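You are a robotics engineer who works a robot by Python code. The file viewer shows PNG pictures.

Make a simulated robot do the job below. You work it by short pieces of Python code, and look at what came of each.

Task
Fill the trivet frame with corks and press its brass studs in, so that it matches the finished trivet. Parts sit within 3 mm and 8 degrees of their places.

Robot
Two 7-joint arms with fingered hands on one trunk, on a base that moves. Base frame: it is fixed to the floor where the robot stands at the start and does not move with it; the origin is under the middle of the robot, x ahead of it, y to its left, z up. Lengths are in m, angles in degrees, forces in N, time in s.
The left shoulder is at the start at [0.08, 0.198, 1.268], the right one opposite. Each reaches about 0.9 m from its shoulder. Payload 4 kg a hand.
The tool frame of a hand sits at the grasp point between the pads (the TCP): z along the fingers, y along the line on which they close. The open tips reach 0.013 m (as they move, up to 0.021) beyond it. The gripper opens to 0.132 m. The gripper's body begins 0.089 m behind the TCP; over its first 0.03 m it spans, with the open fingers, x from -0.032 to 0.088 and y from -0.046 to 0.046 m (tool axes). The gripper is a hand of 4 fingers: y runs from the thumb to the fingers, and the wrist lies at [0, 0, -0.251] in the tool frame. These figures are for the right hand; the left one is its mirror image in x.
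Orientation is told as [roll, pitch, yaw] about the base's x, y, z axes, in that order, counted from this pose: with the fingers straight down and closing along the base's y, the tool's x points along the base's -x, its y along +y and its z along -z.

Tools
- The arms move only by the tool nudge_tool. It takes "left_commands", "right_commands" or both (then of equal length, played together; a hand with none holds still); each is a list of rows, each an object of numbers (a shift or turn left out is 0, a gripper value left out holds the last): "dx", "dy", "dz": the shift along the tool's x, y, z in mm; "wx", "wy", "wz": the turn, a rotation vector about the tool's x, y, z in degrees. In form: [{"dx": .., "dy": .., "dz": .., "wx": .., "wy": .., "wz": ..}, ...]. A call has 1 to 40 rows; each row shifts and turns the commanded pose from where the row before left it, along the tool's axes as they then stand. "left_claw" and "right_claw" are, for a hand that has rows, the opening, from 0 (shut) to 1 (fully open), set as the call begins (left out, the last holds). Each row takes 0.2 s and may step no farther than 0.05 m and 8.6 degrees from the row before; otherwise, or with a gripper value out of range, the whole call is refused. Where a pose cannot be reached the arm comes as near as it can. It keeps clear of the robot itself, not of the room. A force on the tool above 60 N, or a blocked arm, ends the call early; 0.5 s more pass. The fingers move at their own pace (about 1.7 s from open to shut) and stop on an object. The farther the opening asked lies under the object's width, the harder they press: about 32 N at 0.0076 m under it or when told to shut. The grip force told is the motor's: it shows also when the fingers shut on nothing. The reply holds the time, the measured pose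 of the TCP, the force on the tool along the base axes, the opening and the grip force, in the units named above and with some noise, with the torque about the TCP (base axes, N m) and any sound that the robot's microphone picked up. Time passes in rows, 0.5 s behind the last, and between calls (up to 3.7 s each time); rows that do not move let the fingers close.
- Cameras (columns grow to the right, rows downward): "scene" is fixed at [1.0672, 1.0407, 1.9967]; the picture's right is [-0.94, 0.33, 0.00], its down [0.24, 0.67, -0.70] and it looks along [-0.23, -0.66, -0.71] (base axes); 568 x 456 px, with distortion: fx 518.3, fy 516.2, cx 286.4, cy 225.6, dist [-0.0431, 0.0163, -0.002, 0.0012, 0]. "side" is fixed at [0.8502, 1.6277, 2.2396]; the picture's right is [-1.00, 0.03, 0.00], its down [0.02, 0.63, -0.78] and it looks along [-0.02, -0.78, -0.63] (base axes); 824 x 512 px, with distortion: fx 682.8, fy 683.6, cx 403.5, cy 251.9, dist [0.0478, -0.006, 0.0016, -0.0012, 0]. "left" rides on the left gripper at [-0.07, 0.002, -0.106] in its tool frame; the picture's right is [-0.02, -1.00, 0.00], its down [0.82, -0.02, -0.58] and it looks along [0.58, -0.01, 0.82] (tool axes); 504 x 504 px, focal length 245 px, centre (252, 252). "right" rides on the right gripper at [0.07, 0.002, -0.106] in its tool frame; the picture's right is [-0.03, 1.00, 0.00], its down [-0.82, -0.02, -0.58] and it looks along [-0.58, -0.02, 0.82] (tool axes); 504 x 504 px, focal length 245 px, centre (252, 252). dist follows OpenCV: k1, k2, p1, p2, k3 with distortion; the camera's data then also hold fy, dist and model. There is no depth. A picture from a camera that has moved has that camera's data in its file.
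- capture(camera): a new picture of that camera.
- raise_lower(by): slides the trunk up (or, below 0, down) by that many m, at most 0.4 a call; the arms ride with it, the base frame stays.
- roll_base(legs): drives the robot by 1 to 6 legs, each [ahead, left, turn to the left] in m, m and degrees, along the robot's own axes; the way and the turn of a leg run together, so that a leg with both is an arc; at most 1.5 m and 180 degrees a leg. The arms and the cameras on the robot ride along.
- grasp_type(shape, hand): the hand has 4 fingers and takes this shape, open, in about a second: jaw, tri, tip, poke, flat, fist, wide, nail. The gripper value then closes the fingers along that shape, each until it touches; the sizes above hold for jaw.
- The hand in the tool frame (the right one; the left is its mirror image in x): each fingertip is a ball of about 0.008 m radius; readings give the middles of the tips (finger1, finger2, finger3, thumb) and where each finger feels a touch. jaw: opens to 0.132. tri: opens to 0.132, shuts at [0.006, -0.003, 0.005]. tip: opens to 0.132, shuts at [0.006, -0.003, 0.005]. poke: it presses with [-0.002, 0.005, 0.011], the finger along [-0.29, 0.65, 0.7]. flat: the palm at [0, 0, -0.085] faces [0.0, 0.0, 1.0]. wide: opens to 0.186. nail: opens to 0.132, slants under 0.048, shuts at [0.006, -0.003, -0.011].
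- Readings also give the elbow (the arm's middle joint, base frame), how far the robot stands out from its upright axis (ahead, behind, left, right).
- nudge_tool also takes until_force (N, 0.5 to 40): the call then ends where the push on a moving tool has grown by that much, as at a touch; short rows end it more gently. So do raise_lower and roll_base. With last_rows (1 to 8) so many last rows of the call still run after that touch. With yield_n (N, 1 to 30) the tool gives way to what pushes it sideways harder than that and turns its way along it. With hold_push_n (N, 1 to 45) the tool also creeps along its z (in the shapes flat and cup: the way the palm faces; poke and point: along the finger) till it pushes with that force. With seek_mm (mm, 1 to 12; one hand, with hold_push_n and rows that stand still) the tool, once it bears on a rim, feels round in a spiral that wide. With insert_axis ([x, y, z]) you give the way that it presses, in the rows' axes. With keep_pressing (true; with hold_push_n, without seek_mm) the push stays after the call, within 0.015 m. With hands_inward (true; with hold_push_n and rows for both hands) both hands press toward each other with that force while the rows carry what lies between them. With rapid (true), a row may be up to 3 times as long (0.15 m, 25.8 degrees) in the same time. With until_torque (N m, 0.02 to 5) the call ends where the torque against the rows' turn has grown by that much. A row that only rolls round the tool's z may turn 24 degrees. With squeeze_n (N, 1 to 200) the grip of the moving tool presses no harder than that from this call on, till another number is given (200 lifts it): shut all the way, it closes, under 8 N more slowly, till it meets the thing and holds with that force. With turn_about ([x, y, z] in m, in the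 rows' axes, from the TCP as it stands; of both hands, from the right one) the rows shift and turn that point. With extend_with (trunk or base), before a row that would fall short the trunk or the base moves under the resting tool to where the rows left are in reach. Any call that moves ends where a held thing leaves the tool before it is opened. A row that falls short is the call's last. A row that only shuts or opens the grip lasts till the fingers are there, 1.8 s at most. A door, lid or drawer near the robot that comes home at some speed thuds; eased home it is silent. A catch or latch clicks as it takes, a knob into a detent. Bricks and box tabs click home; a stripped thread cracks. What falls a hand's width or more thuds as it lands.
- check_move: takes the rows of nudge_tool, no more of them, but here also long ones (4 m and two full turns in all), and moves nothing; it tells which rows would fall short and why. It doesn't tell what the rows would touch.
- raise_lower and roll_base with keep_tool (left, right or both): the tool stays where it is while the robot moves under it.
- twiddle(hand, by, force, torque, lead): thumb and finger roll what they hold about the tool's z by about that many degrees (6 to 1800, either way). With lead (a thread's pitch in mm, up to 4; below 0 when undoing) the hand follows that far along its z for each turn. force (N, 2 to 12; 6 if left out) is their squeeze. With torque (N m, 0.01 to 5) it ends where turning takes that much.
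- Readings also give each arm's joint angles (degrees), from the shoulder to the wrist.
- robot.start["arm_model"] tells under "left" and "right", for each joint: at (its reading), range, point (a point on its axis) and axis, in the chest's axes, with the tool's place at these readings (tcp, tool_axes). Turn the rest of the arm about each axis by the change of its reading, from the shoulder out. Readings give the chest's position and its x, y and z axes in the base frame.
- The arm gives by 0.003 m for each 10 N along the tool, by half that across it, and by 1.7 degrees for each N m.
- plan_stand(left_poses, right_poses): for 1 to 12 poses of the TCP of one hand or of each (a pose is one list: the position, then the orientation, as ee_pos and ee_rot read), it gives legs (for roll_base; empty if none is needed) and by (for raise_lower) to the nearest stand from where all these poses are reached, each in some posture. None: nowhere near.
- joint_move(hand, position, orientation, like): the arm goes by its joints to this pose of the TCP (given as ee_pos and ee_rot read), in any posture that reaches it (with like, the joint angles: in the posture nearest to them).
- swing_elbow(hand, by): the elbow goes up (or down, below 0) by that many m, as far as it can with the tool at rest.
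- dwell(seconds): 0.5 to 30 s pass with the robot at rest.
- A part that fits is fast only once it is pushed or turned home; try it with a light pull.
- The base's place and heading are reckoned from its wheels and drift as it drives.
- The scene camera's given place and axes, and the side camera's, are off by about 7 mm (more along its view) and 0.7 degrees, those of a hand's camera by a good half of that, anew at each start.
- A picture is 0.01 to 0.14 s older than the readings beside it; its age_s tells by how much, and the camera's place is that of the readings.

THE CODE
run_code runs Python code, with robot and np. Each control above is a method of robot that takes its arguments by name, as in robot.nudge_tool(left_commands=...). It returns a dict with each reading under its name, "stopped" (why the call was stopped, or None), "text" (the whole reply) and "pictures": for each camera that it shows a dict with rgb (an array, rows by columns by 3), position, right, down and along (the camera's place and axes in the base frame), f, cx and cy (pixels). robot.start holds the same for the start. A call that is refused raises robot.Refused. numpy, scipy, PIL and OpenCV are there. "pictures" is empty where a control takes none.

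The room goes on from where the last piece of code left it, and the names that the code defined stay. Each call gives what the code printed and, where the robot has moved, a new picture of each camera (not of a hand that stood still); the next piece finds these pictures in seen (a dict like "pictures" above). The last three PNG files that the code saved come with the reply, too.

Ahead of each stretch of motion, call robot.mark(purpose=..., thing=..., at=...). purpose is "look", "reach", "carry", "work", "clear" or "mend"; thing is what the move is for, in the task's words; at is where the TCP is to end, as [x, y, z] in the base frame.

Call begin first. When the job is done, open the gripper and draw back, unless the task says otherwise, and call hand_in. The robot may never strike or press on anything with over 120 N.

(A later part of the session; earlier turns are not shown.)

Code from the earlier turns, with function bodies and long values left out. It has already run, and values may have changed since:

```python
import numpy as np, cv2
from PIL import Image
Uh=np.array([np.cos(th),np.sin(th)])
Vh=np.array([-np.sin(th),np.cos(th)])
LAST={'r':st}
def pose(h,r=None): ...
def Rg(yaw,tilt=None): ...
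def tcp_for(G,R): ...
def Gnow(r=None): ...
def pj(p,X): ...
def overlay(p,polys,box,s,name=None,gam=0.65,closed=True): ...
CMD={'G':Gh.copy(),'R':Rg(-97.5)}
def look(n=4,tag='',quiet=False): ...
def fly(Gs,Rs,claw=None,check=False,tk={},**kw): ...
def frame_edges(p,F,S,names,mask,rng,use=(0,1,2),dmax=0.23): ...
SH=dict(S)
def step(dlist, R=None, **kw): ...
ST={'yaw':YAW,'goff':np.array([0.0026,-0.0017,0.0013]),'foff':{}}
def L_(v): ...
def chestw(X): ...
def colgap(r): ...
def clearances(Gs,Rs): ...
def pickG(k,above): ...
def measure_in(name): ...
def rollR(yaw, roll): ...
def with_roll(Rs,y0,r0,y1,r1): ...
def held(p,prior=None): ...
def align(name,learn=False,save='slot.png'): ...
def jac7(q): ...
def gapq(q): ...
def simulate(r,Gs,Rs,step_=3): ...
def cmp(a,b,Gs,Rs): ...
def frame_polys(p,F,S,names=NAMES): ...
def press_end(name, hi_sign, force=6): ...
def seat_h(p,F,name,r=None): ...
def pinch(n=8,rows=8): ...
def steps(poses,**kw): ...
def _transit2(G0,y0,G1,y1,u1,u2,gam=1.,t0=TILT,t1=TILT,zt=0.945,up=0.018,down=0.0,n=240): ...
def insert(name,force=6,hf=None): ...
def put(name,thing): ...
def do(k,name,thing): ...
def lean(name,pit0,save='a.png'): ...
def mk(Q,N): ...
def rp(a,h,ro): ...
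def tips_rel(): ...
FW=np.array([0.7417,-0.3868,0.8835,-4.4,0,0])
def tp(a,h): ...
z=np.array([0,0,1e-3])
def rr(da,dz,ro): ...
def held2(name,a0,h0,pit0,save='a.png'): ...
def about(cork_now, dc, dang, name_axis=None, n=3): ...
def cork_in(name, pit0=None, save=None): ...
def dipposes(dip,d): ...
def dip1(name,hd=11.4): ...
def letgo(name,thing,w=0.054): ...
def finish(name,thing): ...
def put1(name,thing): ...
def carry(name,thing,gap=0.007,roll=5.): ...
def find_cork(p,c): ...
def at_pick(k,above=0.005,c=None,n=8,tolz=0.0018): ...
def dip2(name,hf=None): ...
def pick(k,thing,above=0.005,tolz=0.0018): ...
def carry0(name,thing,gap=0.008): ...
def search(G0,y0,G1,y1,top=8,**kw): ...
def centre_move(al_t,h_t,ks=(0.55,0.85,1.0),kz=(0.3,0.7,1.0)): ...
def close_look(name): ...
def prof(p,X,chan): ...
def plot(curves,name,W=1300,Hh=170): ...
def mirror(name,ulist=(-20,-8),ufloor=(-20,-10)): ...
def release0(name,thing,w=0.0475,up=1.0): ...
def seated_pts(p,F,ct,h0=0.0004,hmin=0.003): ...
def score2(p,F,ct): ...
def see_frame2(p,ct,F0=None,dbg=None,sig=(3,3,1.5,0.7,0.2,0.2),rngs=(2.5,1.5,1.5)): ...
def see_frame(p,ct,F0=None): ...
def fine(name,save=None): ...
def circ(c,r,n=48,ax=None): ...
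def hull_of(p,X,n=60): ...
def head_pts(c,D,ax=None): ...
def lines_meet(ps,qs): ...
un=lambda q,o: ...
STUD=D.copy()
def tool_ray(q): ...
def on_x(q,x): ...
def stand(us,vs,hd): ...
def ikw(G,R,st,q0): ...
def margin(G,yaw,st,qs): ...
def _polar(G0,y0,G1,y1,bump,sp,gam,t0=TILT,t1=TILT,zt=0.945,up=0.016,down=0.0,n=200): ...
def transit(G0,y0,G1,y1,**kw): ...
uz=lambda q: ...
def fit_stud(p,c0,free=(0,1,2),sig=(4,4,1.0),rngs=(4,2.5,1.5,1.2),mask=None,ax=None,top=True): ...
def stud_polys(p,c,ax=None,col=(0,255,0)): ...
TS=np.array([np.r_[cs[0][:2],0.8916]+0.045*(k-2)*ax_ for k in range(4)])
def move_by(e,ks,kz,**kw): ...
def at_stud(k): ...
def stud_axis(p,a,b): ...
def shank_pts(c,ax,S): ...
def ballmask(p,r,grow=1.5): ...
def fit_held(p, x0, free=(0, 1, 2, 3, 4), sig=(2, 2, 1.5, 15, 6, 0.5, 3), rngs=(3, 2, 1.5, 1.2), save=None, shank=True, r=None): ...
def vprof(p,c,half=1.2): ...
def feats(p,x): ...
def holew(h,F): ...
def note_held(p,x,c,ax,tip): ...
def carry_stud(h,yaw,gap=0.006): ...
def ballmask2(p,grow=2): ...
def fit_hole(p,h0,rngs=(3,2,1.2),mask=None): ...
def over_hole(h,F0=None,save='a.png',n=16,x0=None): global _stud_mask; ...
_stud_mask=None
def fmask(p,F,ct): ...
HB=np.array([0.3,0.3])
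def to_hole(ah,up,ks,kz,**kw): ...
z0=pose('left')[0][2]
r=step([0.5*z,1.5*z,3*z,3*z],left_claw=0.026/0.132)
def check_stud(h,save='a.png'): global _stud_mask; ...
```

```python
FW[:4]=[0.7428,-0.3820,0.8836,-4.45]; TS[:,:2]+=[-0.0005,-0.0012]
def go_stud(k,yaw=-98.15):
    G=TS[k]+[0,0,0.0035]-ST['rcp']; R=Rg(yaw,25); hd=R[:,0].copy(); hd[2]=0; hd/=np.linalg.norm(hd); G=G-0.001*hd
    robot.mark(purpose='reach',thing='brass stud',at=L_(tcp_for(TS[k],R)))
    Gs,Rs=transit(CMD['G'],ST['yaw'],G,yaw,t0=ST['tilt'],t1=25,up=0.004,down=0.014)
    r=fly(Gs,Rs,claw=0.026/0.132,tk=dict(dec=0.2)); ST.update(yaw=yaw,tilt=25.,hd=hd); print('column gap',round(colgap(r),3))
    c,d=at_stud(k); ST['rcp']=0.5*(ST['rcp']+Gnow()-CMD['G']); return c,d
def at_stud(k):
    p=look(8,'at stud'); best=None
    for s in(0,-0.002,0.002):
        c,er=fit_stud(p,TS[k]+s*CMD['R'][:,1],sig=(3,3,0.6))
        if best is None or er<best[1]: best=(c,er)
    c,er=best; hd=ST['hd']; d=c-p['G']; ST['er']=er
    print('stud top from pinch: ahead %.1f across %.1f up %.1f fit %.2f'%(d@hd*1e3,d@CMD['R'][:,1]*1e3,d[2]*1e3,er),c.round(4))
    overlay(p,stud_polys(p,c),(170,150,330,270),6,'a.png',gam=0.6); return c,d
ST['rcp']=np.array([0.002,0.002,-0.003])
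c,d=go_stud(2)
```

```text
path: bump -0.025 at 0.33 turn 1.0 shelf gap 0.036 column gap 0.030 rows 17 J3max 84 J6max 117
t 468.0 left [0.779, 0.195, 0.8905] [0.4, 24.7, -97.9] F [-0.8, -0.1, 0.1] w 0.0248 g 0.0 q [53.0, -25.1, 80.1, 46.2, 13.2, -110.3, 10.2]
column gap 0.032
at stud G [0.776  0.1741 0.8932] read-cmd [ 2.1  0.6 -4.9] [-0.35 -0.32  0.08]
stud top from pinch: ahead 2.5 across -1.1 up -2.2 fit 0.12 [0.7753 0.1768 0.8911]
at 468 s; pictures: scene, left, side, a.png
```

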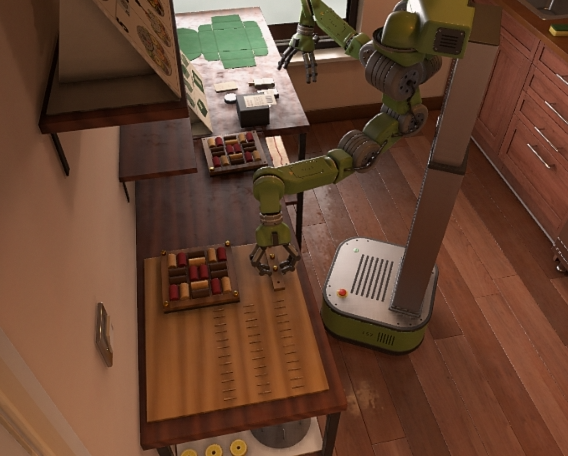

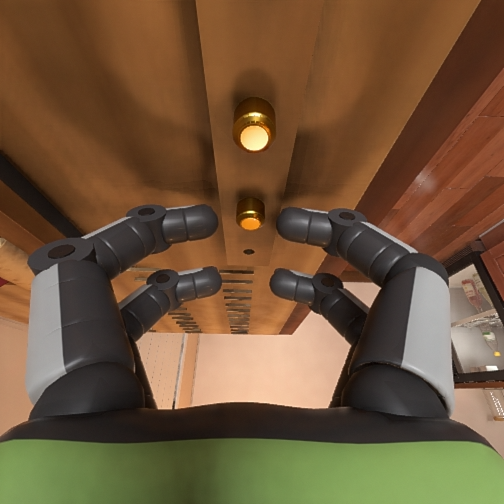

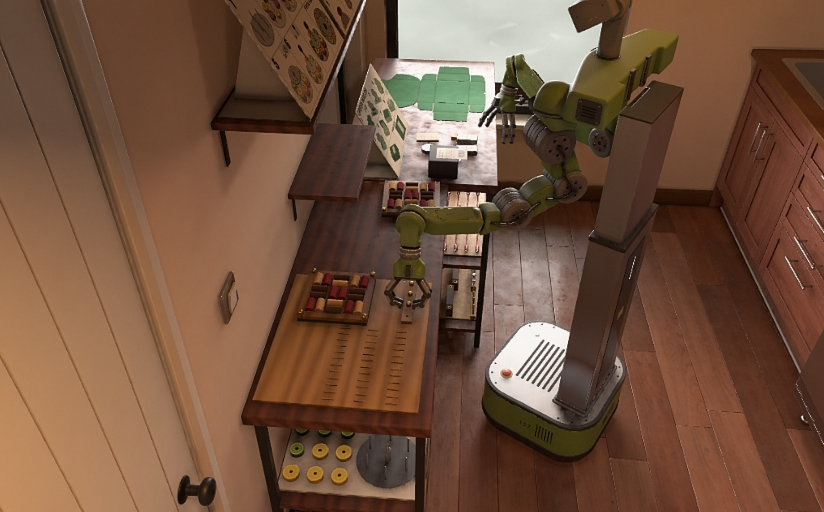

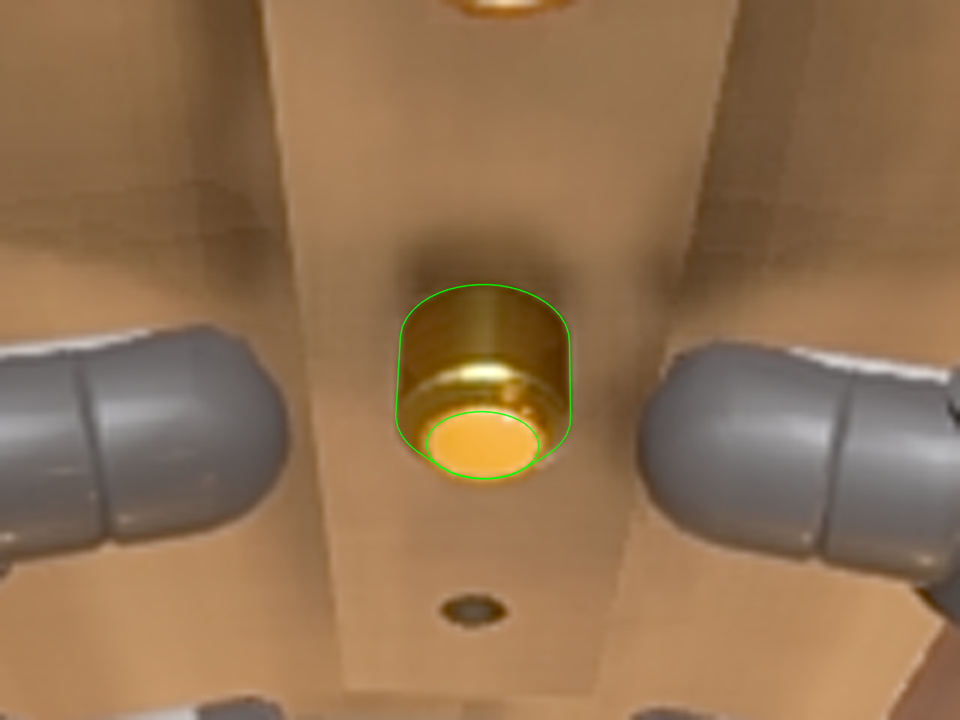

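```python
def take_stud(k,d):
    e=np.r_[d[:2],0]
    r=step([0.7*e-0.3*z,0.3*e-0.6*z]+[-0.7*z]*9+[-0.55*z]*2,until_force=2.5,last_rows=2,left_claw=0.020/0.132); print(r.get('left_touch'))
    c,d=at_stud(k); a=d@ST['hd']*1e3
    if not r['stopped'] or not -0.3<a<1.9 or abs(d@CMD['R'][:,1])>0.002: raise RuntimeError('check the stud pick')
def shut_lift(h):
    r=pinch(8,4); t=r.get('left_touch'); print(r['left_fingertips'],t)
    if not t or t[0] is None or t[3] is None: raise RuntimeError('no grip')
    robot.mark(purpose='carry',thing='brass stud',at=L_(tcp_for(holew(h,FW)+[0,0,0.01],Rg(HYAW[h],30))))
    r=step([3*z,5*z,7*z,7*z],until_force=8); print(r['left_fingertips'],r.get('left_touch'))
    p=look(12,'lifted'); best=None
    for x0 in([4,0.5,1,7,0,2.8,10.3],[2,0.5,1,2,0,2.8,10.3]):
        o=fit_held(p,x0,free=(0,1,2,3,4),sig=(2,2,1.0,5,4,0.5,3))
        if best is None or o[1]<best[1]: best=o
    x,er,c_,ax,tip=fit_held(p,best[0],free=(0,1,2,3,4),sig=(2,2,1.0,5,4,0.5,3),save='a.png'); print('held',x[:5].round(1),round(er,2)); note_held(p,x,c_,ax,tip)
HYAW=dict(h3=-172,h1=-198,h2=-165,h4=-195)
take_stud(2,d); shut_lift('h1')
```

```text
t 470.9 left [0.7774, 0.197, 0.8878] [0.3, 24.6, -97.9] F [-0.2, 1.1, 1.5] w 0.02 g 0.1 q [53.5, -25.2, 79.7, 46.3, 13.1, -109.7, 9.6]
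[None, None, None, [-0.0236, -0.0139, -0.003]]
at stud G [0.7744 0.1761 0.8906] read-cmd [ 1.2 -0.1  0.8] [-0.43 -0.21  0.12]
stud top from pinch: ahead 0.9 across 0.9 up 0.6 fit 0.15 [0.7754 0.1769 0.8912]
Traceback (most recent call last):
  File "code171", line 17, in <module>
    take_stud(2,d); shut_lift('h1')
    ~~~~~~~~~^^^^^
  File "code171", line 5, in take_stud
    if not r['stopped'] or not -0.3<a<1.9 or abs(d@CMD['R'][:,1])>0.002: raise RuntimeError('check the stud pick')
                                                                         ^^^^^^^^^^^^^^^^^^^^^^^^^^^^^^^^^^^^^^^^^
RuntimeError: check the stud pick
at 471 s; pictures: scene, left, side, a.png
```

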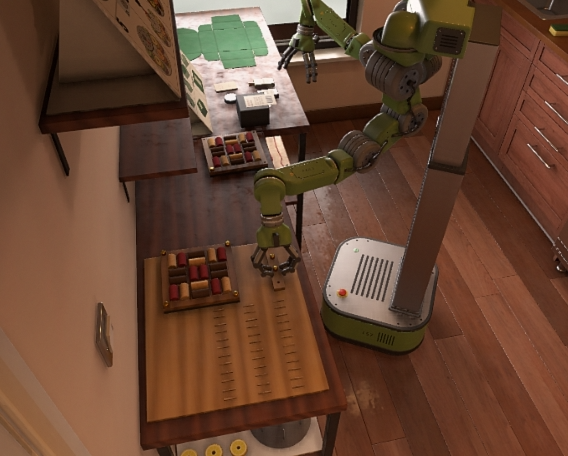

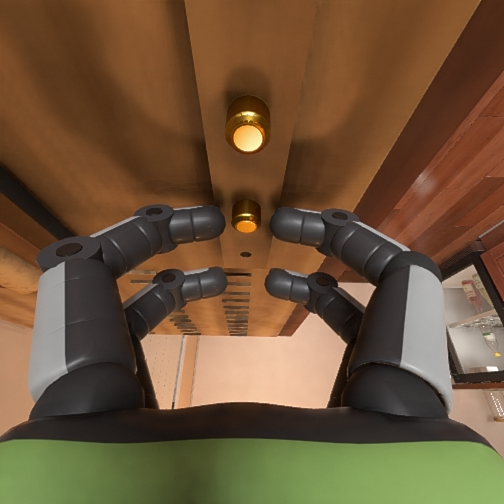

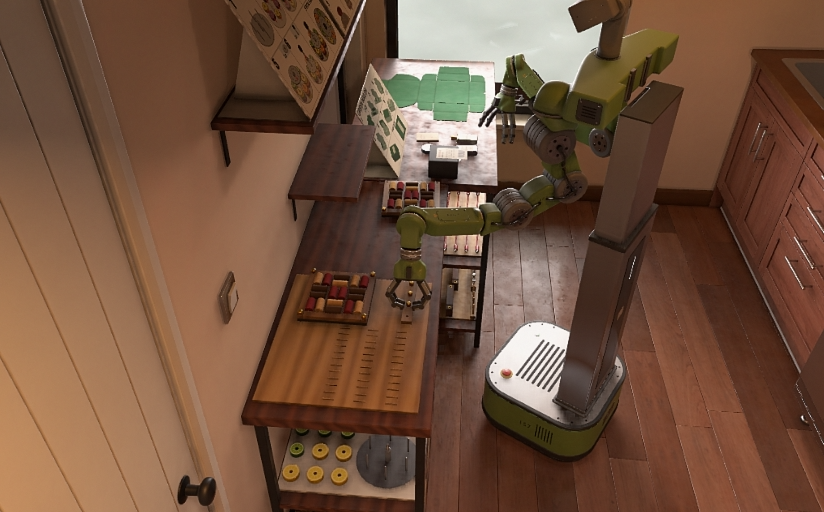

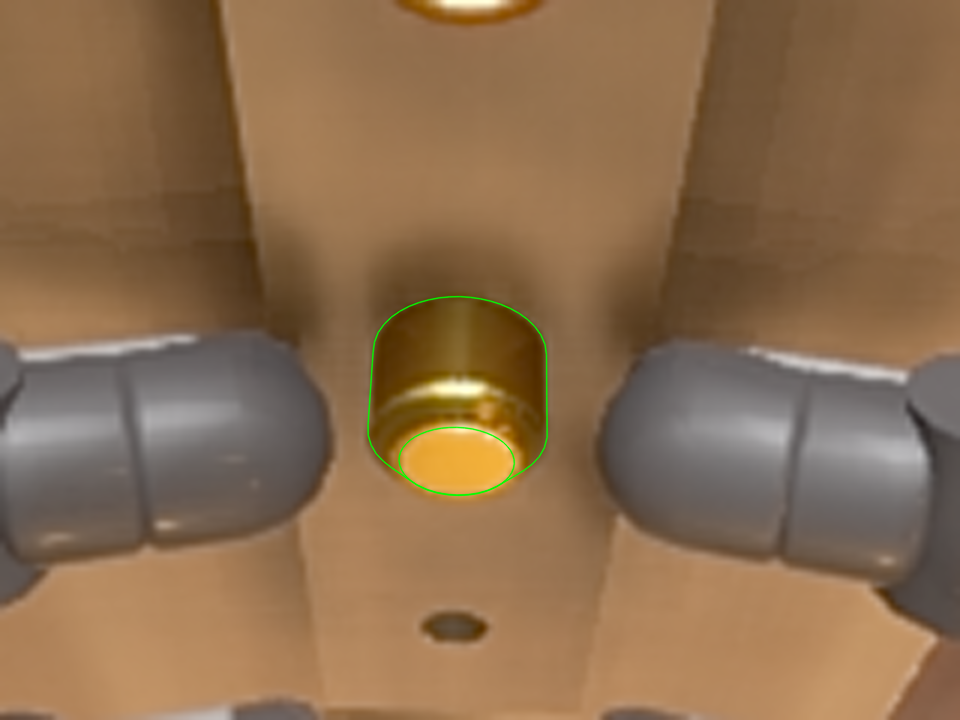

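```python
print(LAST['r']['stopped']); print('\n'.join(l for l in LAST['r']['text'].split('\n') if not l.startswith('right')))
```

```text
None
time: 470.9
left_ee_pos: [0.7774, 0.197, 0.8878]
left_ee_rot: [0.3, 24.6, -97.9]
left_ft_force: [-0.2, 1.1, 1.5]
left_moment: [-0.03, 0.02, -0.03]
left_width: 0.02
left_gripper_force: 0.1
left_shape: nail
left_fingertips: [[-0.0181, 0.0172, -0.01], [0.0183, 0.018, -0.0106], [0.0181, -0.0177, -0.0106], [-0.0192, -0.0175, -0.0106]]
left_touch: [-, -, -, [-0.0236, -0.0139, -0.003]]
left_joint angles: [53.5, -25.2, 79.7, 46.3, 13.1, -109.7, 9.6]
left_elbow: [0.4683, 0.0112, 1.0938]
left joints allow a turn about the tool's z of: [180.0, -160.0]
a touch in row 9; it went on from row 12
trunk travel left (down, up): [-0.725, 0.115]
robot x, y, heading: [0.2019, -0.1183, -37.8]
stands out: [0.579, 0.275, 0.646, 0.399]
chest position: [0.2006, -0.1207, 1.3146]
chest axes: [[0.7896, -0.6136, -0.0014], [0.6136, 0.7896, -0.0002], [0.0013, -0.0007, 1.0]]
stops so far: 1
at 471 s; pictures: none, as the robot has not moved
```

```python
CMD['G']=Gnow()-np.array([1.2,-0.1,-4.2])*1e-3
def take_stud(k,d):
    e=np.r_[d[:2],0]; rc=Gnow()-CMD['G']
    r=step([0.7*e-0.3*z,0.3*e-0.6*z]+[-0.7*z]*9+[-0.6*z]*2,until_force=2.5,last_rows=2,left_claw=0.020/0.132); print(r.get('left_touch'))
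    touched='a touch in row' in r['text']
    if touched: CMD['G']=Gnow()-rc-0.7*z
    c,d=at_stud(k); a=d@ST['hd']*1e3
    if not touched or not -0.3<a<1.9 or abs(d@CMD['R'][:,1])>0.002 or d[2]<-0.0003: raise RuntimeError('check the stud pick')
shut_lift('h1')
```

```text
t 472.2 left [0.7775, 0.1967, 0.8871] [0.3, 24.6, -97.9] F [-0.2, 0.6, 1.9] w 0.0079 g 5.8 q [53.4, -25.2, 79.6, 46.3, 13.0, -109.5, 9.6]
[[-0.0179, 0.013, -0.0113], [0.0182, 0.0057, -0.0121], [0.0174, -0.0053, -0.0121], [-0.0192, -0.0132, -0.0124]] [[-0.0183, 0.0067, -0.0121], None, None, [-0.0194, -0.0064, -0.0101]]
t 473.6 left [0.7769, 0.1967, 0.9095] [0.4, 24.7, -97.9] F [-0.2, 0.3, -0.2] w 0.0056 g 3.3 q [53.4, -26.0, 82.7, 46.9, 14.7, -113.2, 10.5]
[[-0.0182, 0.0124, -0.0114], [0.0184, 0.0074, -0.0109], [0.0184, -0.0056, -0.0114], [-0.0188, -0.0124, -0.011]] [[-0.0176, 0.0064, -0.0108], None, None, [-0.0182, -0.0068, -0.0111]]
lifted G [0.7739 0.1758 0.9122] read-cmd [ 0.7 -0.4 -4.5] [-0.35 -0.32  0.08]
held [ 1.1  0.   0.7 -3.3  0.9] 0.1
at 474 s; pictures: scene, left, side, a.png
```

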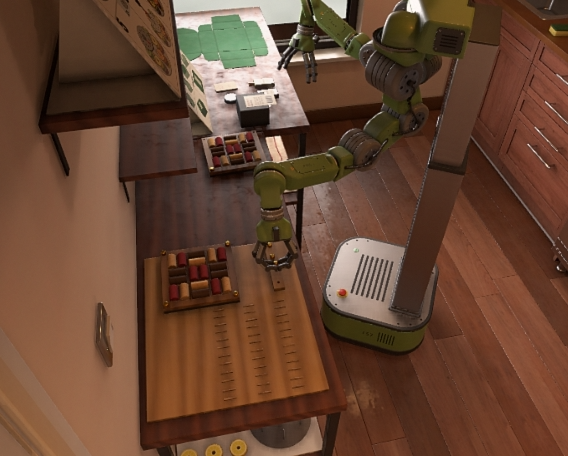

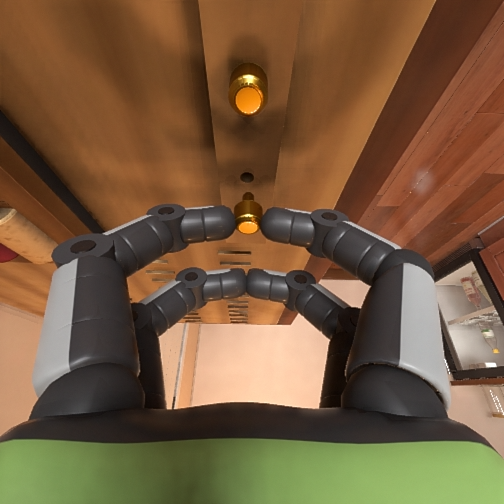

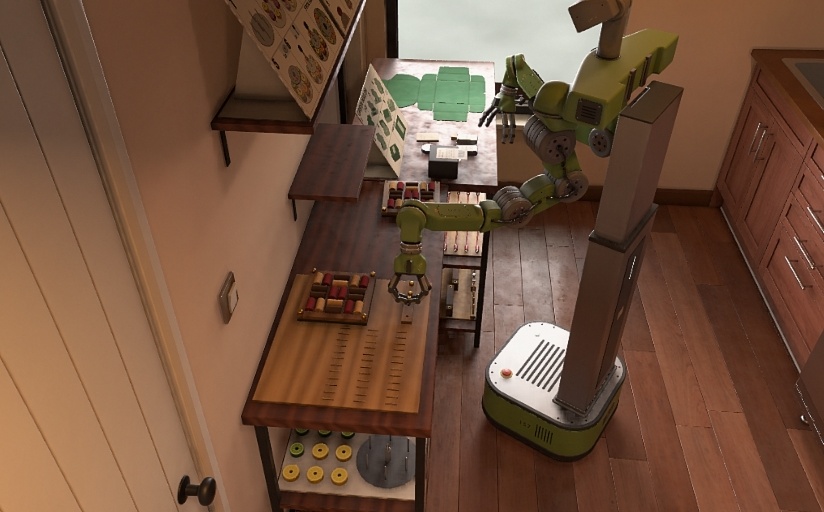

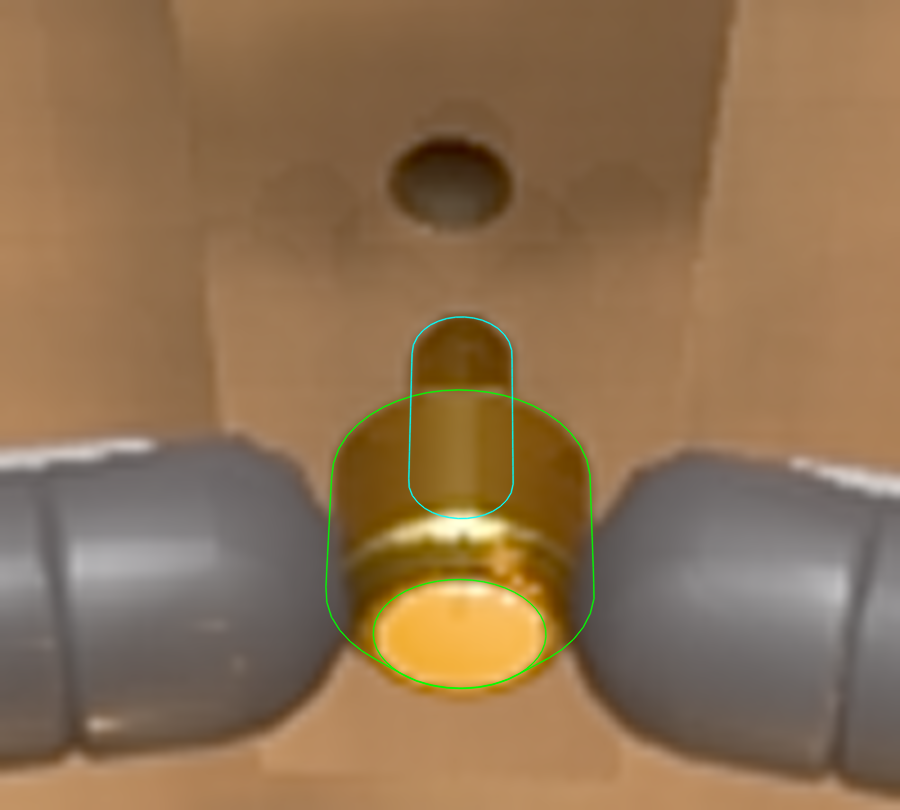

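```python
ST['rc']=np.array([0.0003,0.0004,-0.0028])
def carry_stud(h,gap=0.005,lo=-2):
    yaw=HYAW[h]; tilt=ST['tilt']+float(np.clip(ST['xs'][3]+2,lo,9)); R=Rg(yaw,tilt); G=holew(h,FW)+[0,0,gap]-R@ST['tipT']-ST['rc']
    hd=R[:,0].copy(); hd[2]=0; hd/=np.linalg.norm(hd); G=G-0.0015*hd
    Gs,Rs=transit(CMD['G'],ST['yaw'],G,yaw,t0=ST['tilt'],t1=tilt,up=0.002,down=0.008)
    r=fly(Gs,Rs,tk=dict(acc=0.18,dec=0.2)); ST.update(yaw=yaw,tilt=tilt); print(r['left_fingertips'],r.get('left_touch'),'column gap',round(colgap(r),3))
    return find_hole(h)
def find_hole(h):
    global _stud_mask
    p=look(12,'over '+h); H=holew(h,FW); tip=p['G']+p['Rt']@ST['tipT']; top=p['G']+p['Rt']@ST['topT']; ax=p['Rt']@ST['axT']
    _stud_mask=cv2.convexHull(pj(p,np.vstack([head_pts(top,STUD,ax),shank_pts(top,ax,np.array([0.0035,0.0108]))])).round().astype(np.int32)); out=[]
    for du in(-2.5,0,2.5):
        for dv in(-2.5,0,2.5):
            F0=FW.copy(); F0[:2]+=du*1e-3*Uh+dv*1e-3*Vh; F,er,n=see_frame2(p,None,F0,sig=(4,4,0.8,0.4,0.1,0.1)); ok,e,N,w=frame_edges(p,F,SH,[],fmask(p,F,None),1.0)
            out.append((w[ok].sum()/(1+4*er),F,er,n))
    b=max(out,key=lambda a:a[0]); print('best start',round(b[0],1),b[1][:4].round(4),round(b[2],2),b[3]); return over_hole(h,b[1])
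d=carry_stud('h1',lo=1.5)
```

```text
path: bump -0.100 at 0.67 turn 1.7 shelf gap 0.023 column gap 0.031 rows 21 J3max 86 J6max 119
t 479.1 left [0.845, -0.4847, 0.9052] [-0.1, 26.9, 161.8] F [-0.9, -0.2, 1.3] w 0.0043 g 3.2 q [-13.2, 29.5, 42.4, 21.1, 9.0, -83.6, -30.8]
[[-0.0187, 0.0122, -0.0109], [0.0181, 0.0058, -0.0113], [0.0184, -0.0056, -0.0114], [-0.0188, -0.0124, -0.011]] [[-0.0169, 0.006, -0.0104], None, None, [-0.0178, -0.007, -0.0105]] column gap 0.168
over h1 G [ 0.8249 -0.4781  0.9071] read-cmd [ 3.1  0.4 -4.2] [-0.04 -0.41 -0.16]
best start 12.2 [ 0.7436 -0.3828  0.883  -4.5223] 0.13 41
stud [ 1.1  0.1  1.9 -4.5  0.4] 0.12 | frame [ 0.7431 -0.3822  0.8845 -4.7202] 0.11 42 hole fit moved [-0.1 -0. ] 0.1
tip from hole: ahead 0.91 left 1.53 up 4.81 | px [2.84 8.67] F [-0.9, -0.2, 1.3] grip 3.2
at 479 s; pictures: scene, left, side, a.png
```

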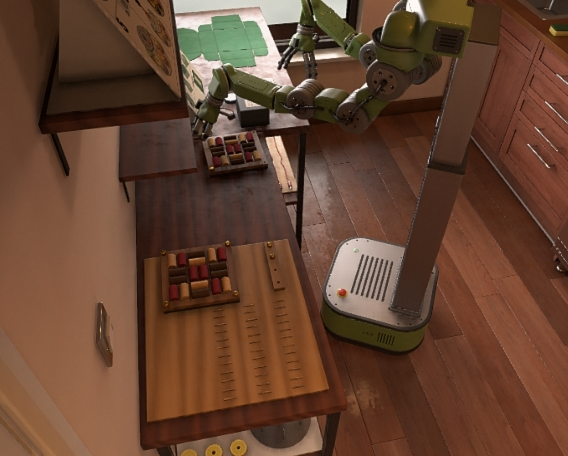

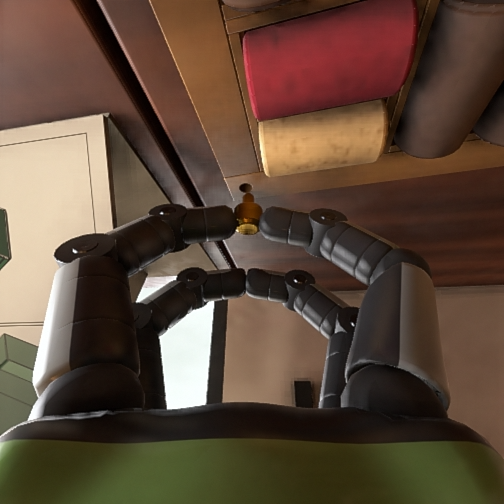

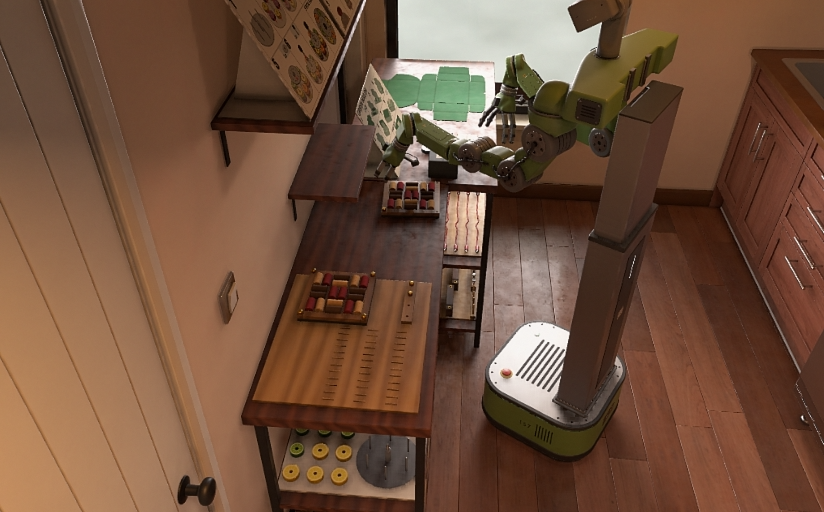

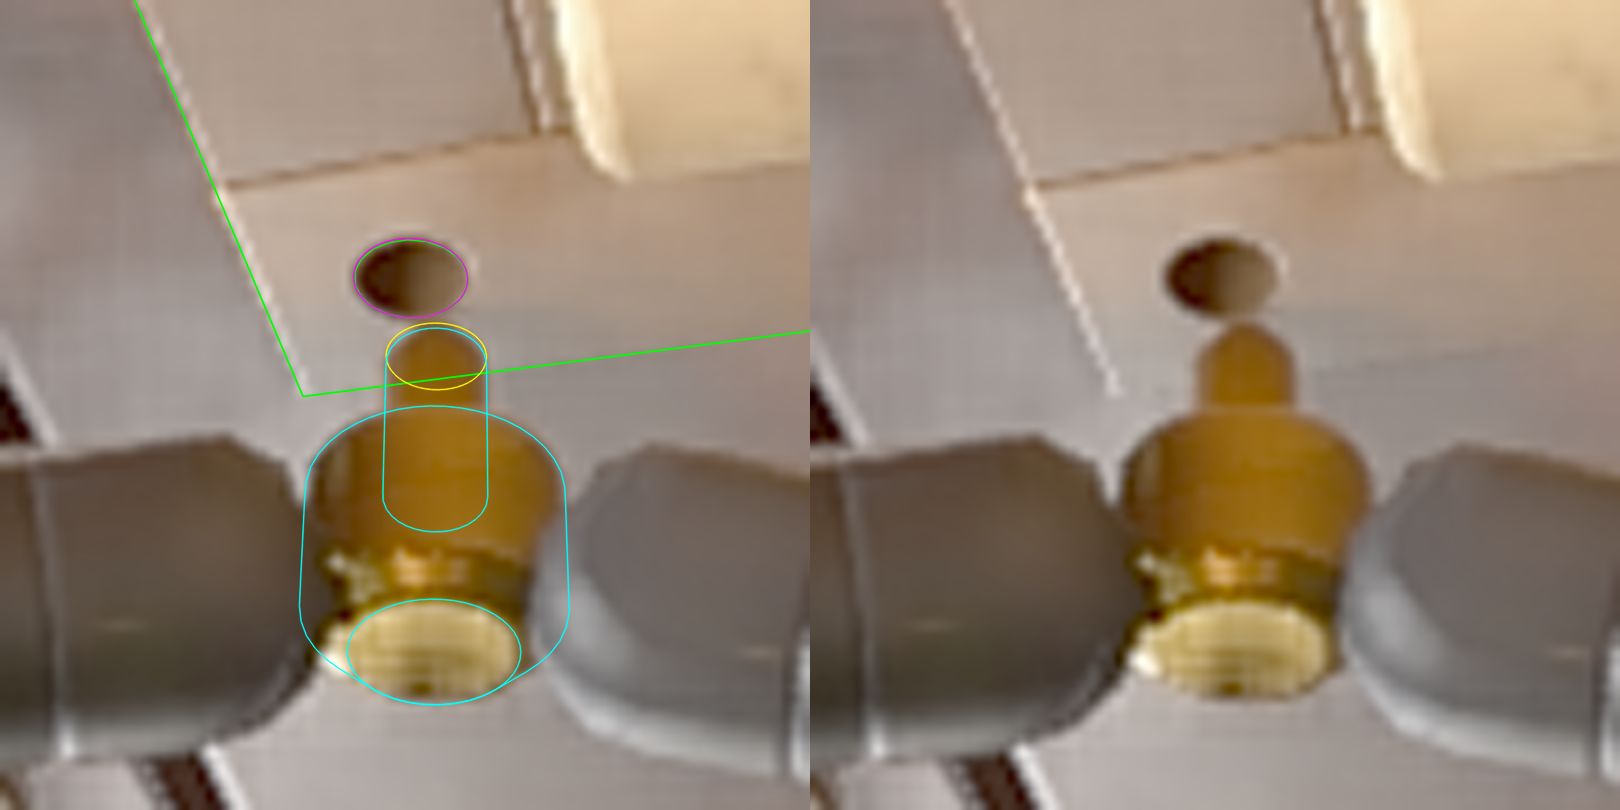

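```python
import inspect
print(HB, ST['d'], ST['F'])
robot.mark(purpose='carry',thing='brass stud',at=L_(tcp_for(CMD['G']-ST['d'],CMD['R'])))
r=to_hole(-0.7,1.8,(0.45,0.85,1),(0.35,0.75,1),until_force=2)
d=over_hole('h1')
```

```text
[0.3 0.3] [0.00134577 0.00117051 0.00480945] [ 0.74314375 -0.38218359  0.88453536 -4.72016021  0.00695457  0.63681643]
t 479.8 left [0.8432, -0.4847, 0.9034] [-0.1, 26.8, 161.8] F [-0.3, 0.0, 0.0] w 0.0043 g 3.9 q [-13.4, 29.3, 42.4, 21.1, 8.8, -83.5, -30.6]
stud [ 1.   0.2  2.  -2.9  0.7] 0.13 | frame [ 0.7427 -0.382   0.8848 -4.6742] 0.12 38 hole fit moved [-0.1  0. ] 0.08
tip from hole: ahead -0.88 left 0.75 up 2.39 | px [1.44 2.54] F [-0.3, 0.0, 0.0] grip 3.9
at 480 s; pictures: scene, side, a.png
```

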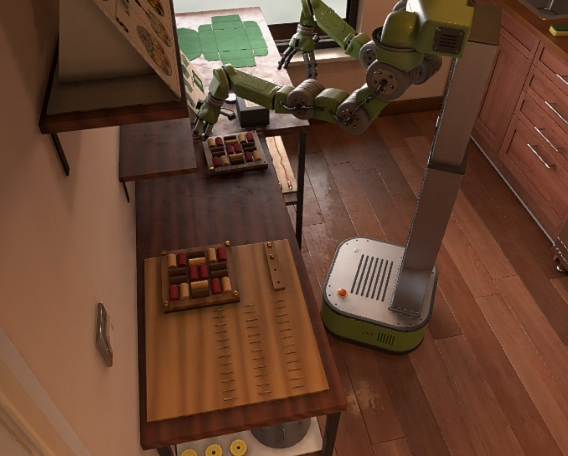

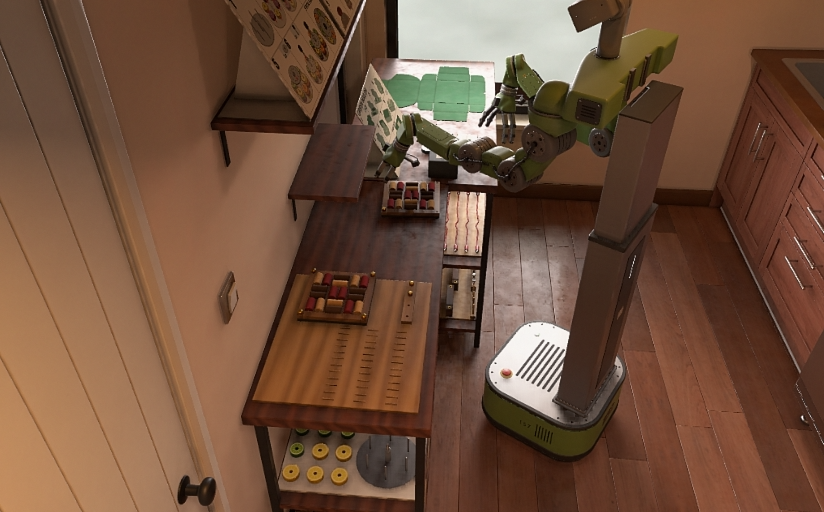

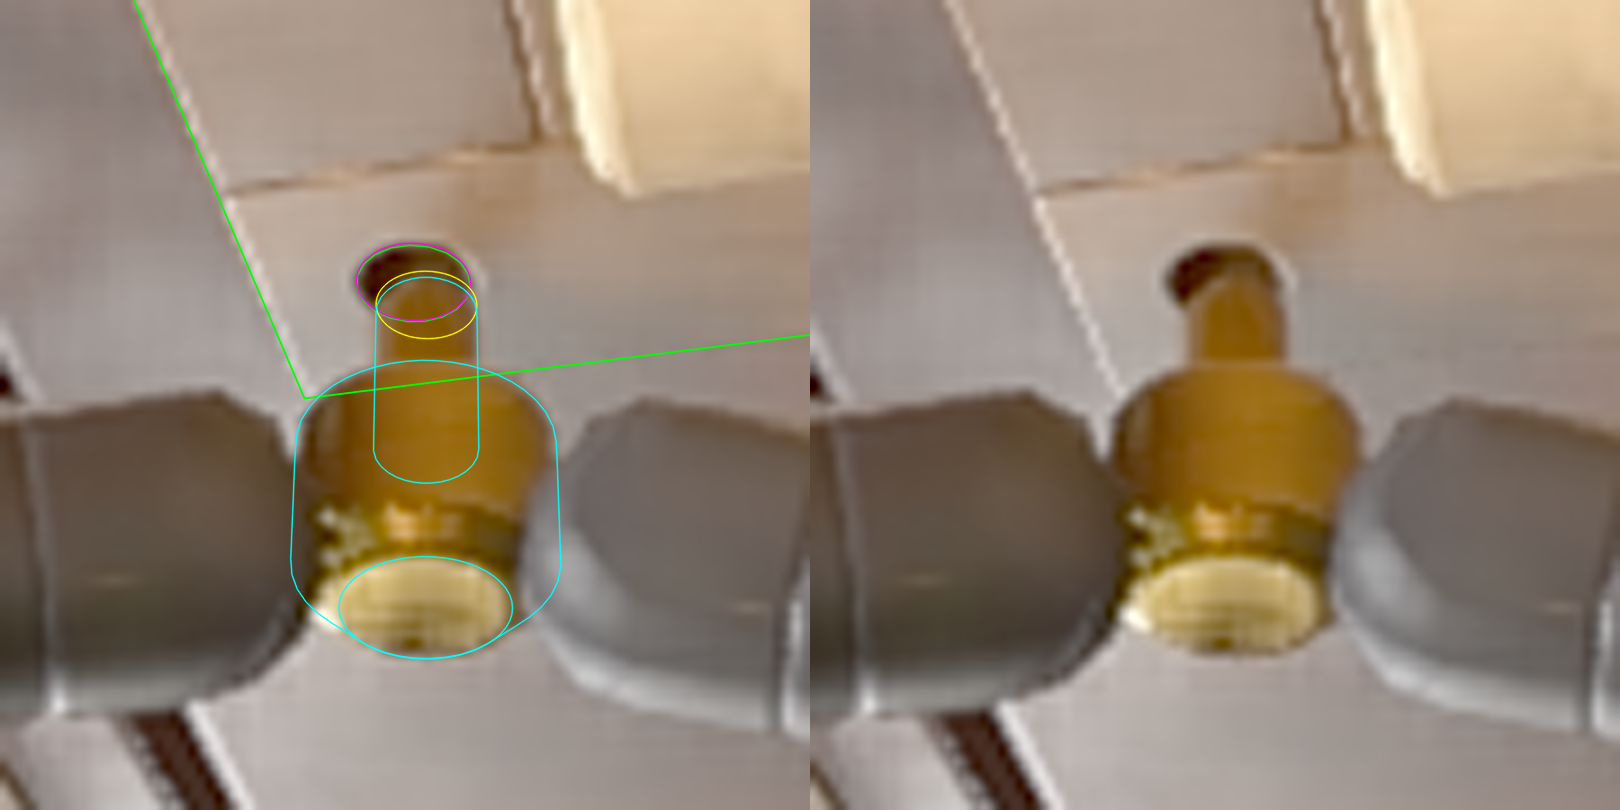

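```python
hd=ST['hd']*1e-3; yl=ST['yl']*1e-3; print(hd,yl,z)
r=step([0.7*hd-0.45*yl-0.5*z,0.5*hd-0.3*yl-0.8*z,-1*z,-1*z,-1*z,-0.8*z],until_force=2)
print(r['text'][:300])
d=over_hole('h1')
```

```text
[ 0.00094997 -0.00031233  0.        ] [ 0.00031233  0.00094997 -0.        ] [0.    0.    0.001]
t 481.4 STOPPED stopped in row 5 (left hand): the force on the tool changed by as much as was asked; the commanded pose now lies on the row's line, as far along as the tool got left [0.8431, -0.487, 0.9] [-0.1, 26.8, 161.6] F [0.3, 0.2, 0.5] w 0.0041 g 5.7 q [-13.5, 29.9, 41.6, 20.9, 8.5, -82.8, -30.7]
time: 481.4
left_ee_pos: [0.8431, -0.487, 0.9]
left_ee_rot: [-0.1, 26.8, 161.6]
left_ft_force: [0.3, 0.2, 0.5]
left_moment: [0.02, -0.02, -0.01]
left_width: 0.0041
left_gripper_force: 5.7
left_shape: nail
left_fingertips: [[-0.0187, 0.0122, -0.0109], [0.0181, 0.0058, -0.0113], [0.0184, -0.0056, -0.0
stud [ 1.   0.2  2.1 -2.  -1. ] 0.17 | frame [ 0.7428 -0.3824  0.8841 -4.8022] 0.17 30 hole fit moved [0. 0.] 0.0
tip from hole: ahead -0.88 left -0.11 up -0.23 | px [-0.18 -1.54] F [0.3, 0.2, 0.5] grip 5.7
at 481 s; pictures: scene, side, a.png
```

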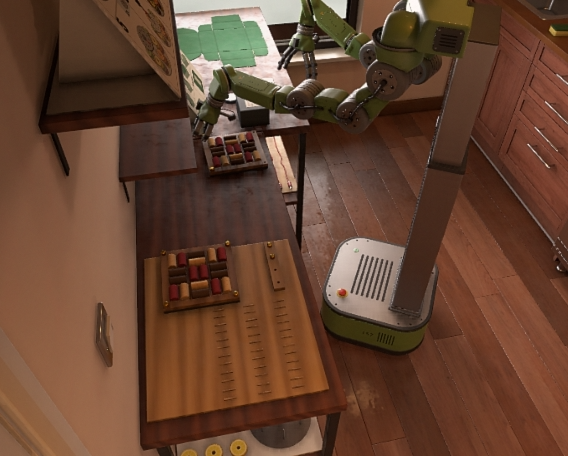

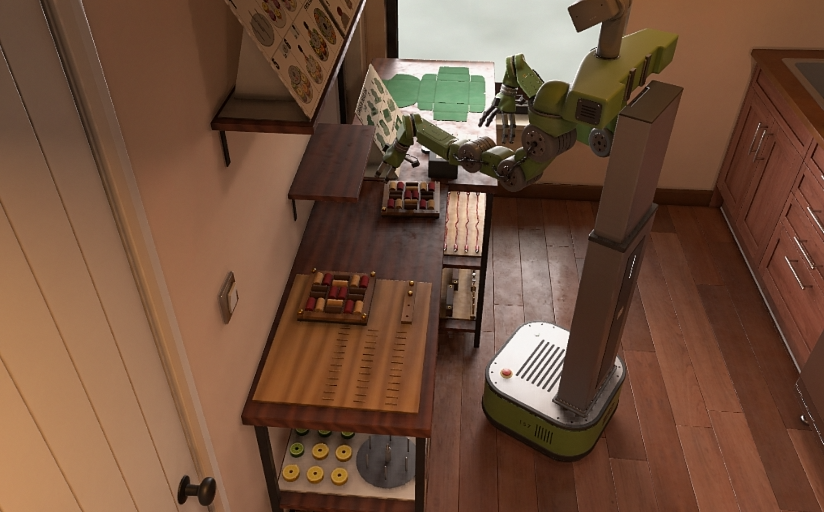

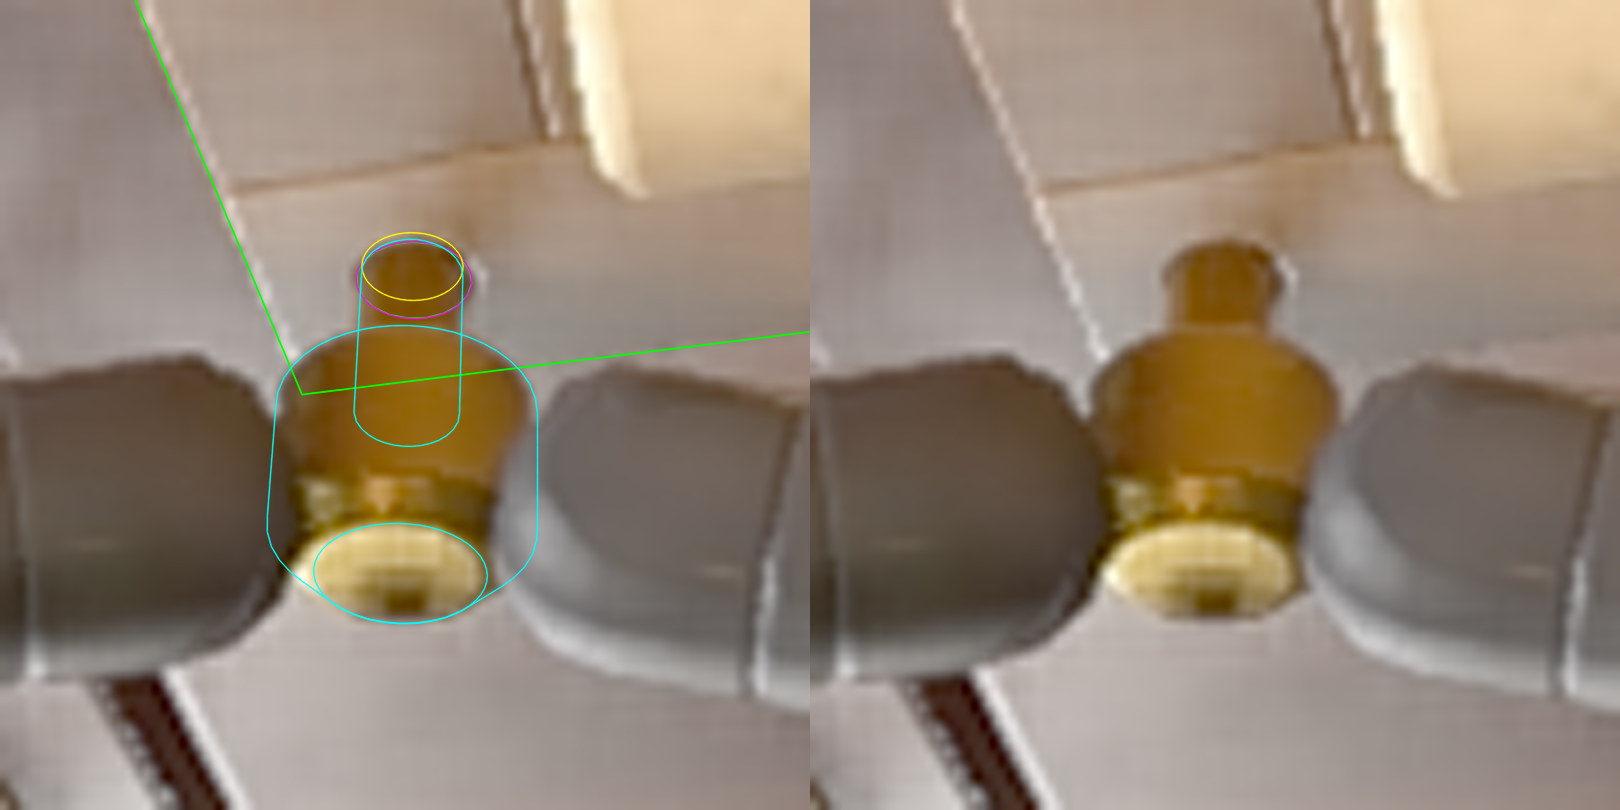

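```python
robot.mark(purpose='work',thing='brass stud',at=L_(tcp_for(CMD['G']-10*z,CMD['R'])))
r=step([0.6*hd+0.2*yl-0.5*z,0.5*hd+0.2*yl-0.8*z]+[-1.0*z]*4,until_force=3.5)
print(r['text'][:900])
d=over_hole('h1')
```

```text
t 483.1 left [0.8432, -0.4856, 0.8945] [-0.1, 26.8, 161.6] F [-0.8, 0.2, -0.5] w 0.0042 g 3.9 q [-13.4, 30.3, 40.5, 20.7, 8.1, -81.7, -31.0]
time: 483.1
left_ee_pos: [0.8432, -0.4856, 0.8945]
left_ee_rot: [-0.1, 26.8, 161.6]
left_ft_force: [-0.8, 0.2, -0.5]
left_moment: [0.0, 0.01, -0.01]
left_width: 0.0042
left_gripper_force: 3.9
left_shape: nail
left_fingertips: [[-0.0187, 0.0122, -0.0109], [0.0181, 0.0058, -0.0113], [0.0184, -0.0056, -0.0114], [-0.0188, -0.0124, -0.011]]
left_touch: [[-0.0164, 0.006, -0.0102], -, -, [-0.018, -0.0067, -0.0111]]
left_joint angles: [-13.4, 30.3, 40.5, 20.7, 8.1, -81.7, -31.0]
left_elbow: [0.5438, -0.2117, 1.148]
right_ee_pos: [0.4139, -0.6426, 0.9883]
right_ee_rot: [0.1, -15.2, 28.6]
right_ft_force: [0.3, -0.8, 0.1]
right_moment: [-0.02, 0.03, 0.01]
right_width: 0.132
right_gripper_force: 0.0
right_shape: jaw
right_fingertips: [[0.0175, 0.0741, 0.0048], [-0.0172, 0.0737, 0.0053], [-0.0184, -0.0745, 0.0052], [0.018, -0.0744, 0.0051]]
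right_joint angles: [20.7, -19.6, 92.6, 40.8, 137.3, 146.8, 
stud [ 0.9  0.2  2.3 -1.8  0. ] 0.14 | frame [ 0.742  -0.3815  0.8844 -4.7395] 0.12 27 hole fit moved [0. 0.] 0.0
tip from hole: ahead -0.36 left 0.10 up -6.35 | px [  0.4  -10.62] F [-0.8, 0.2, -0.5] grip 3.9
at 483 s; pictures: scene, left, side, a.png
```

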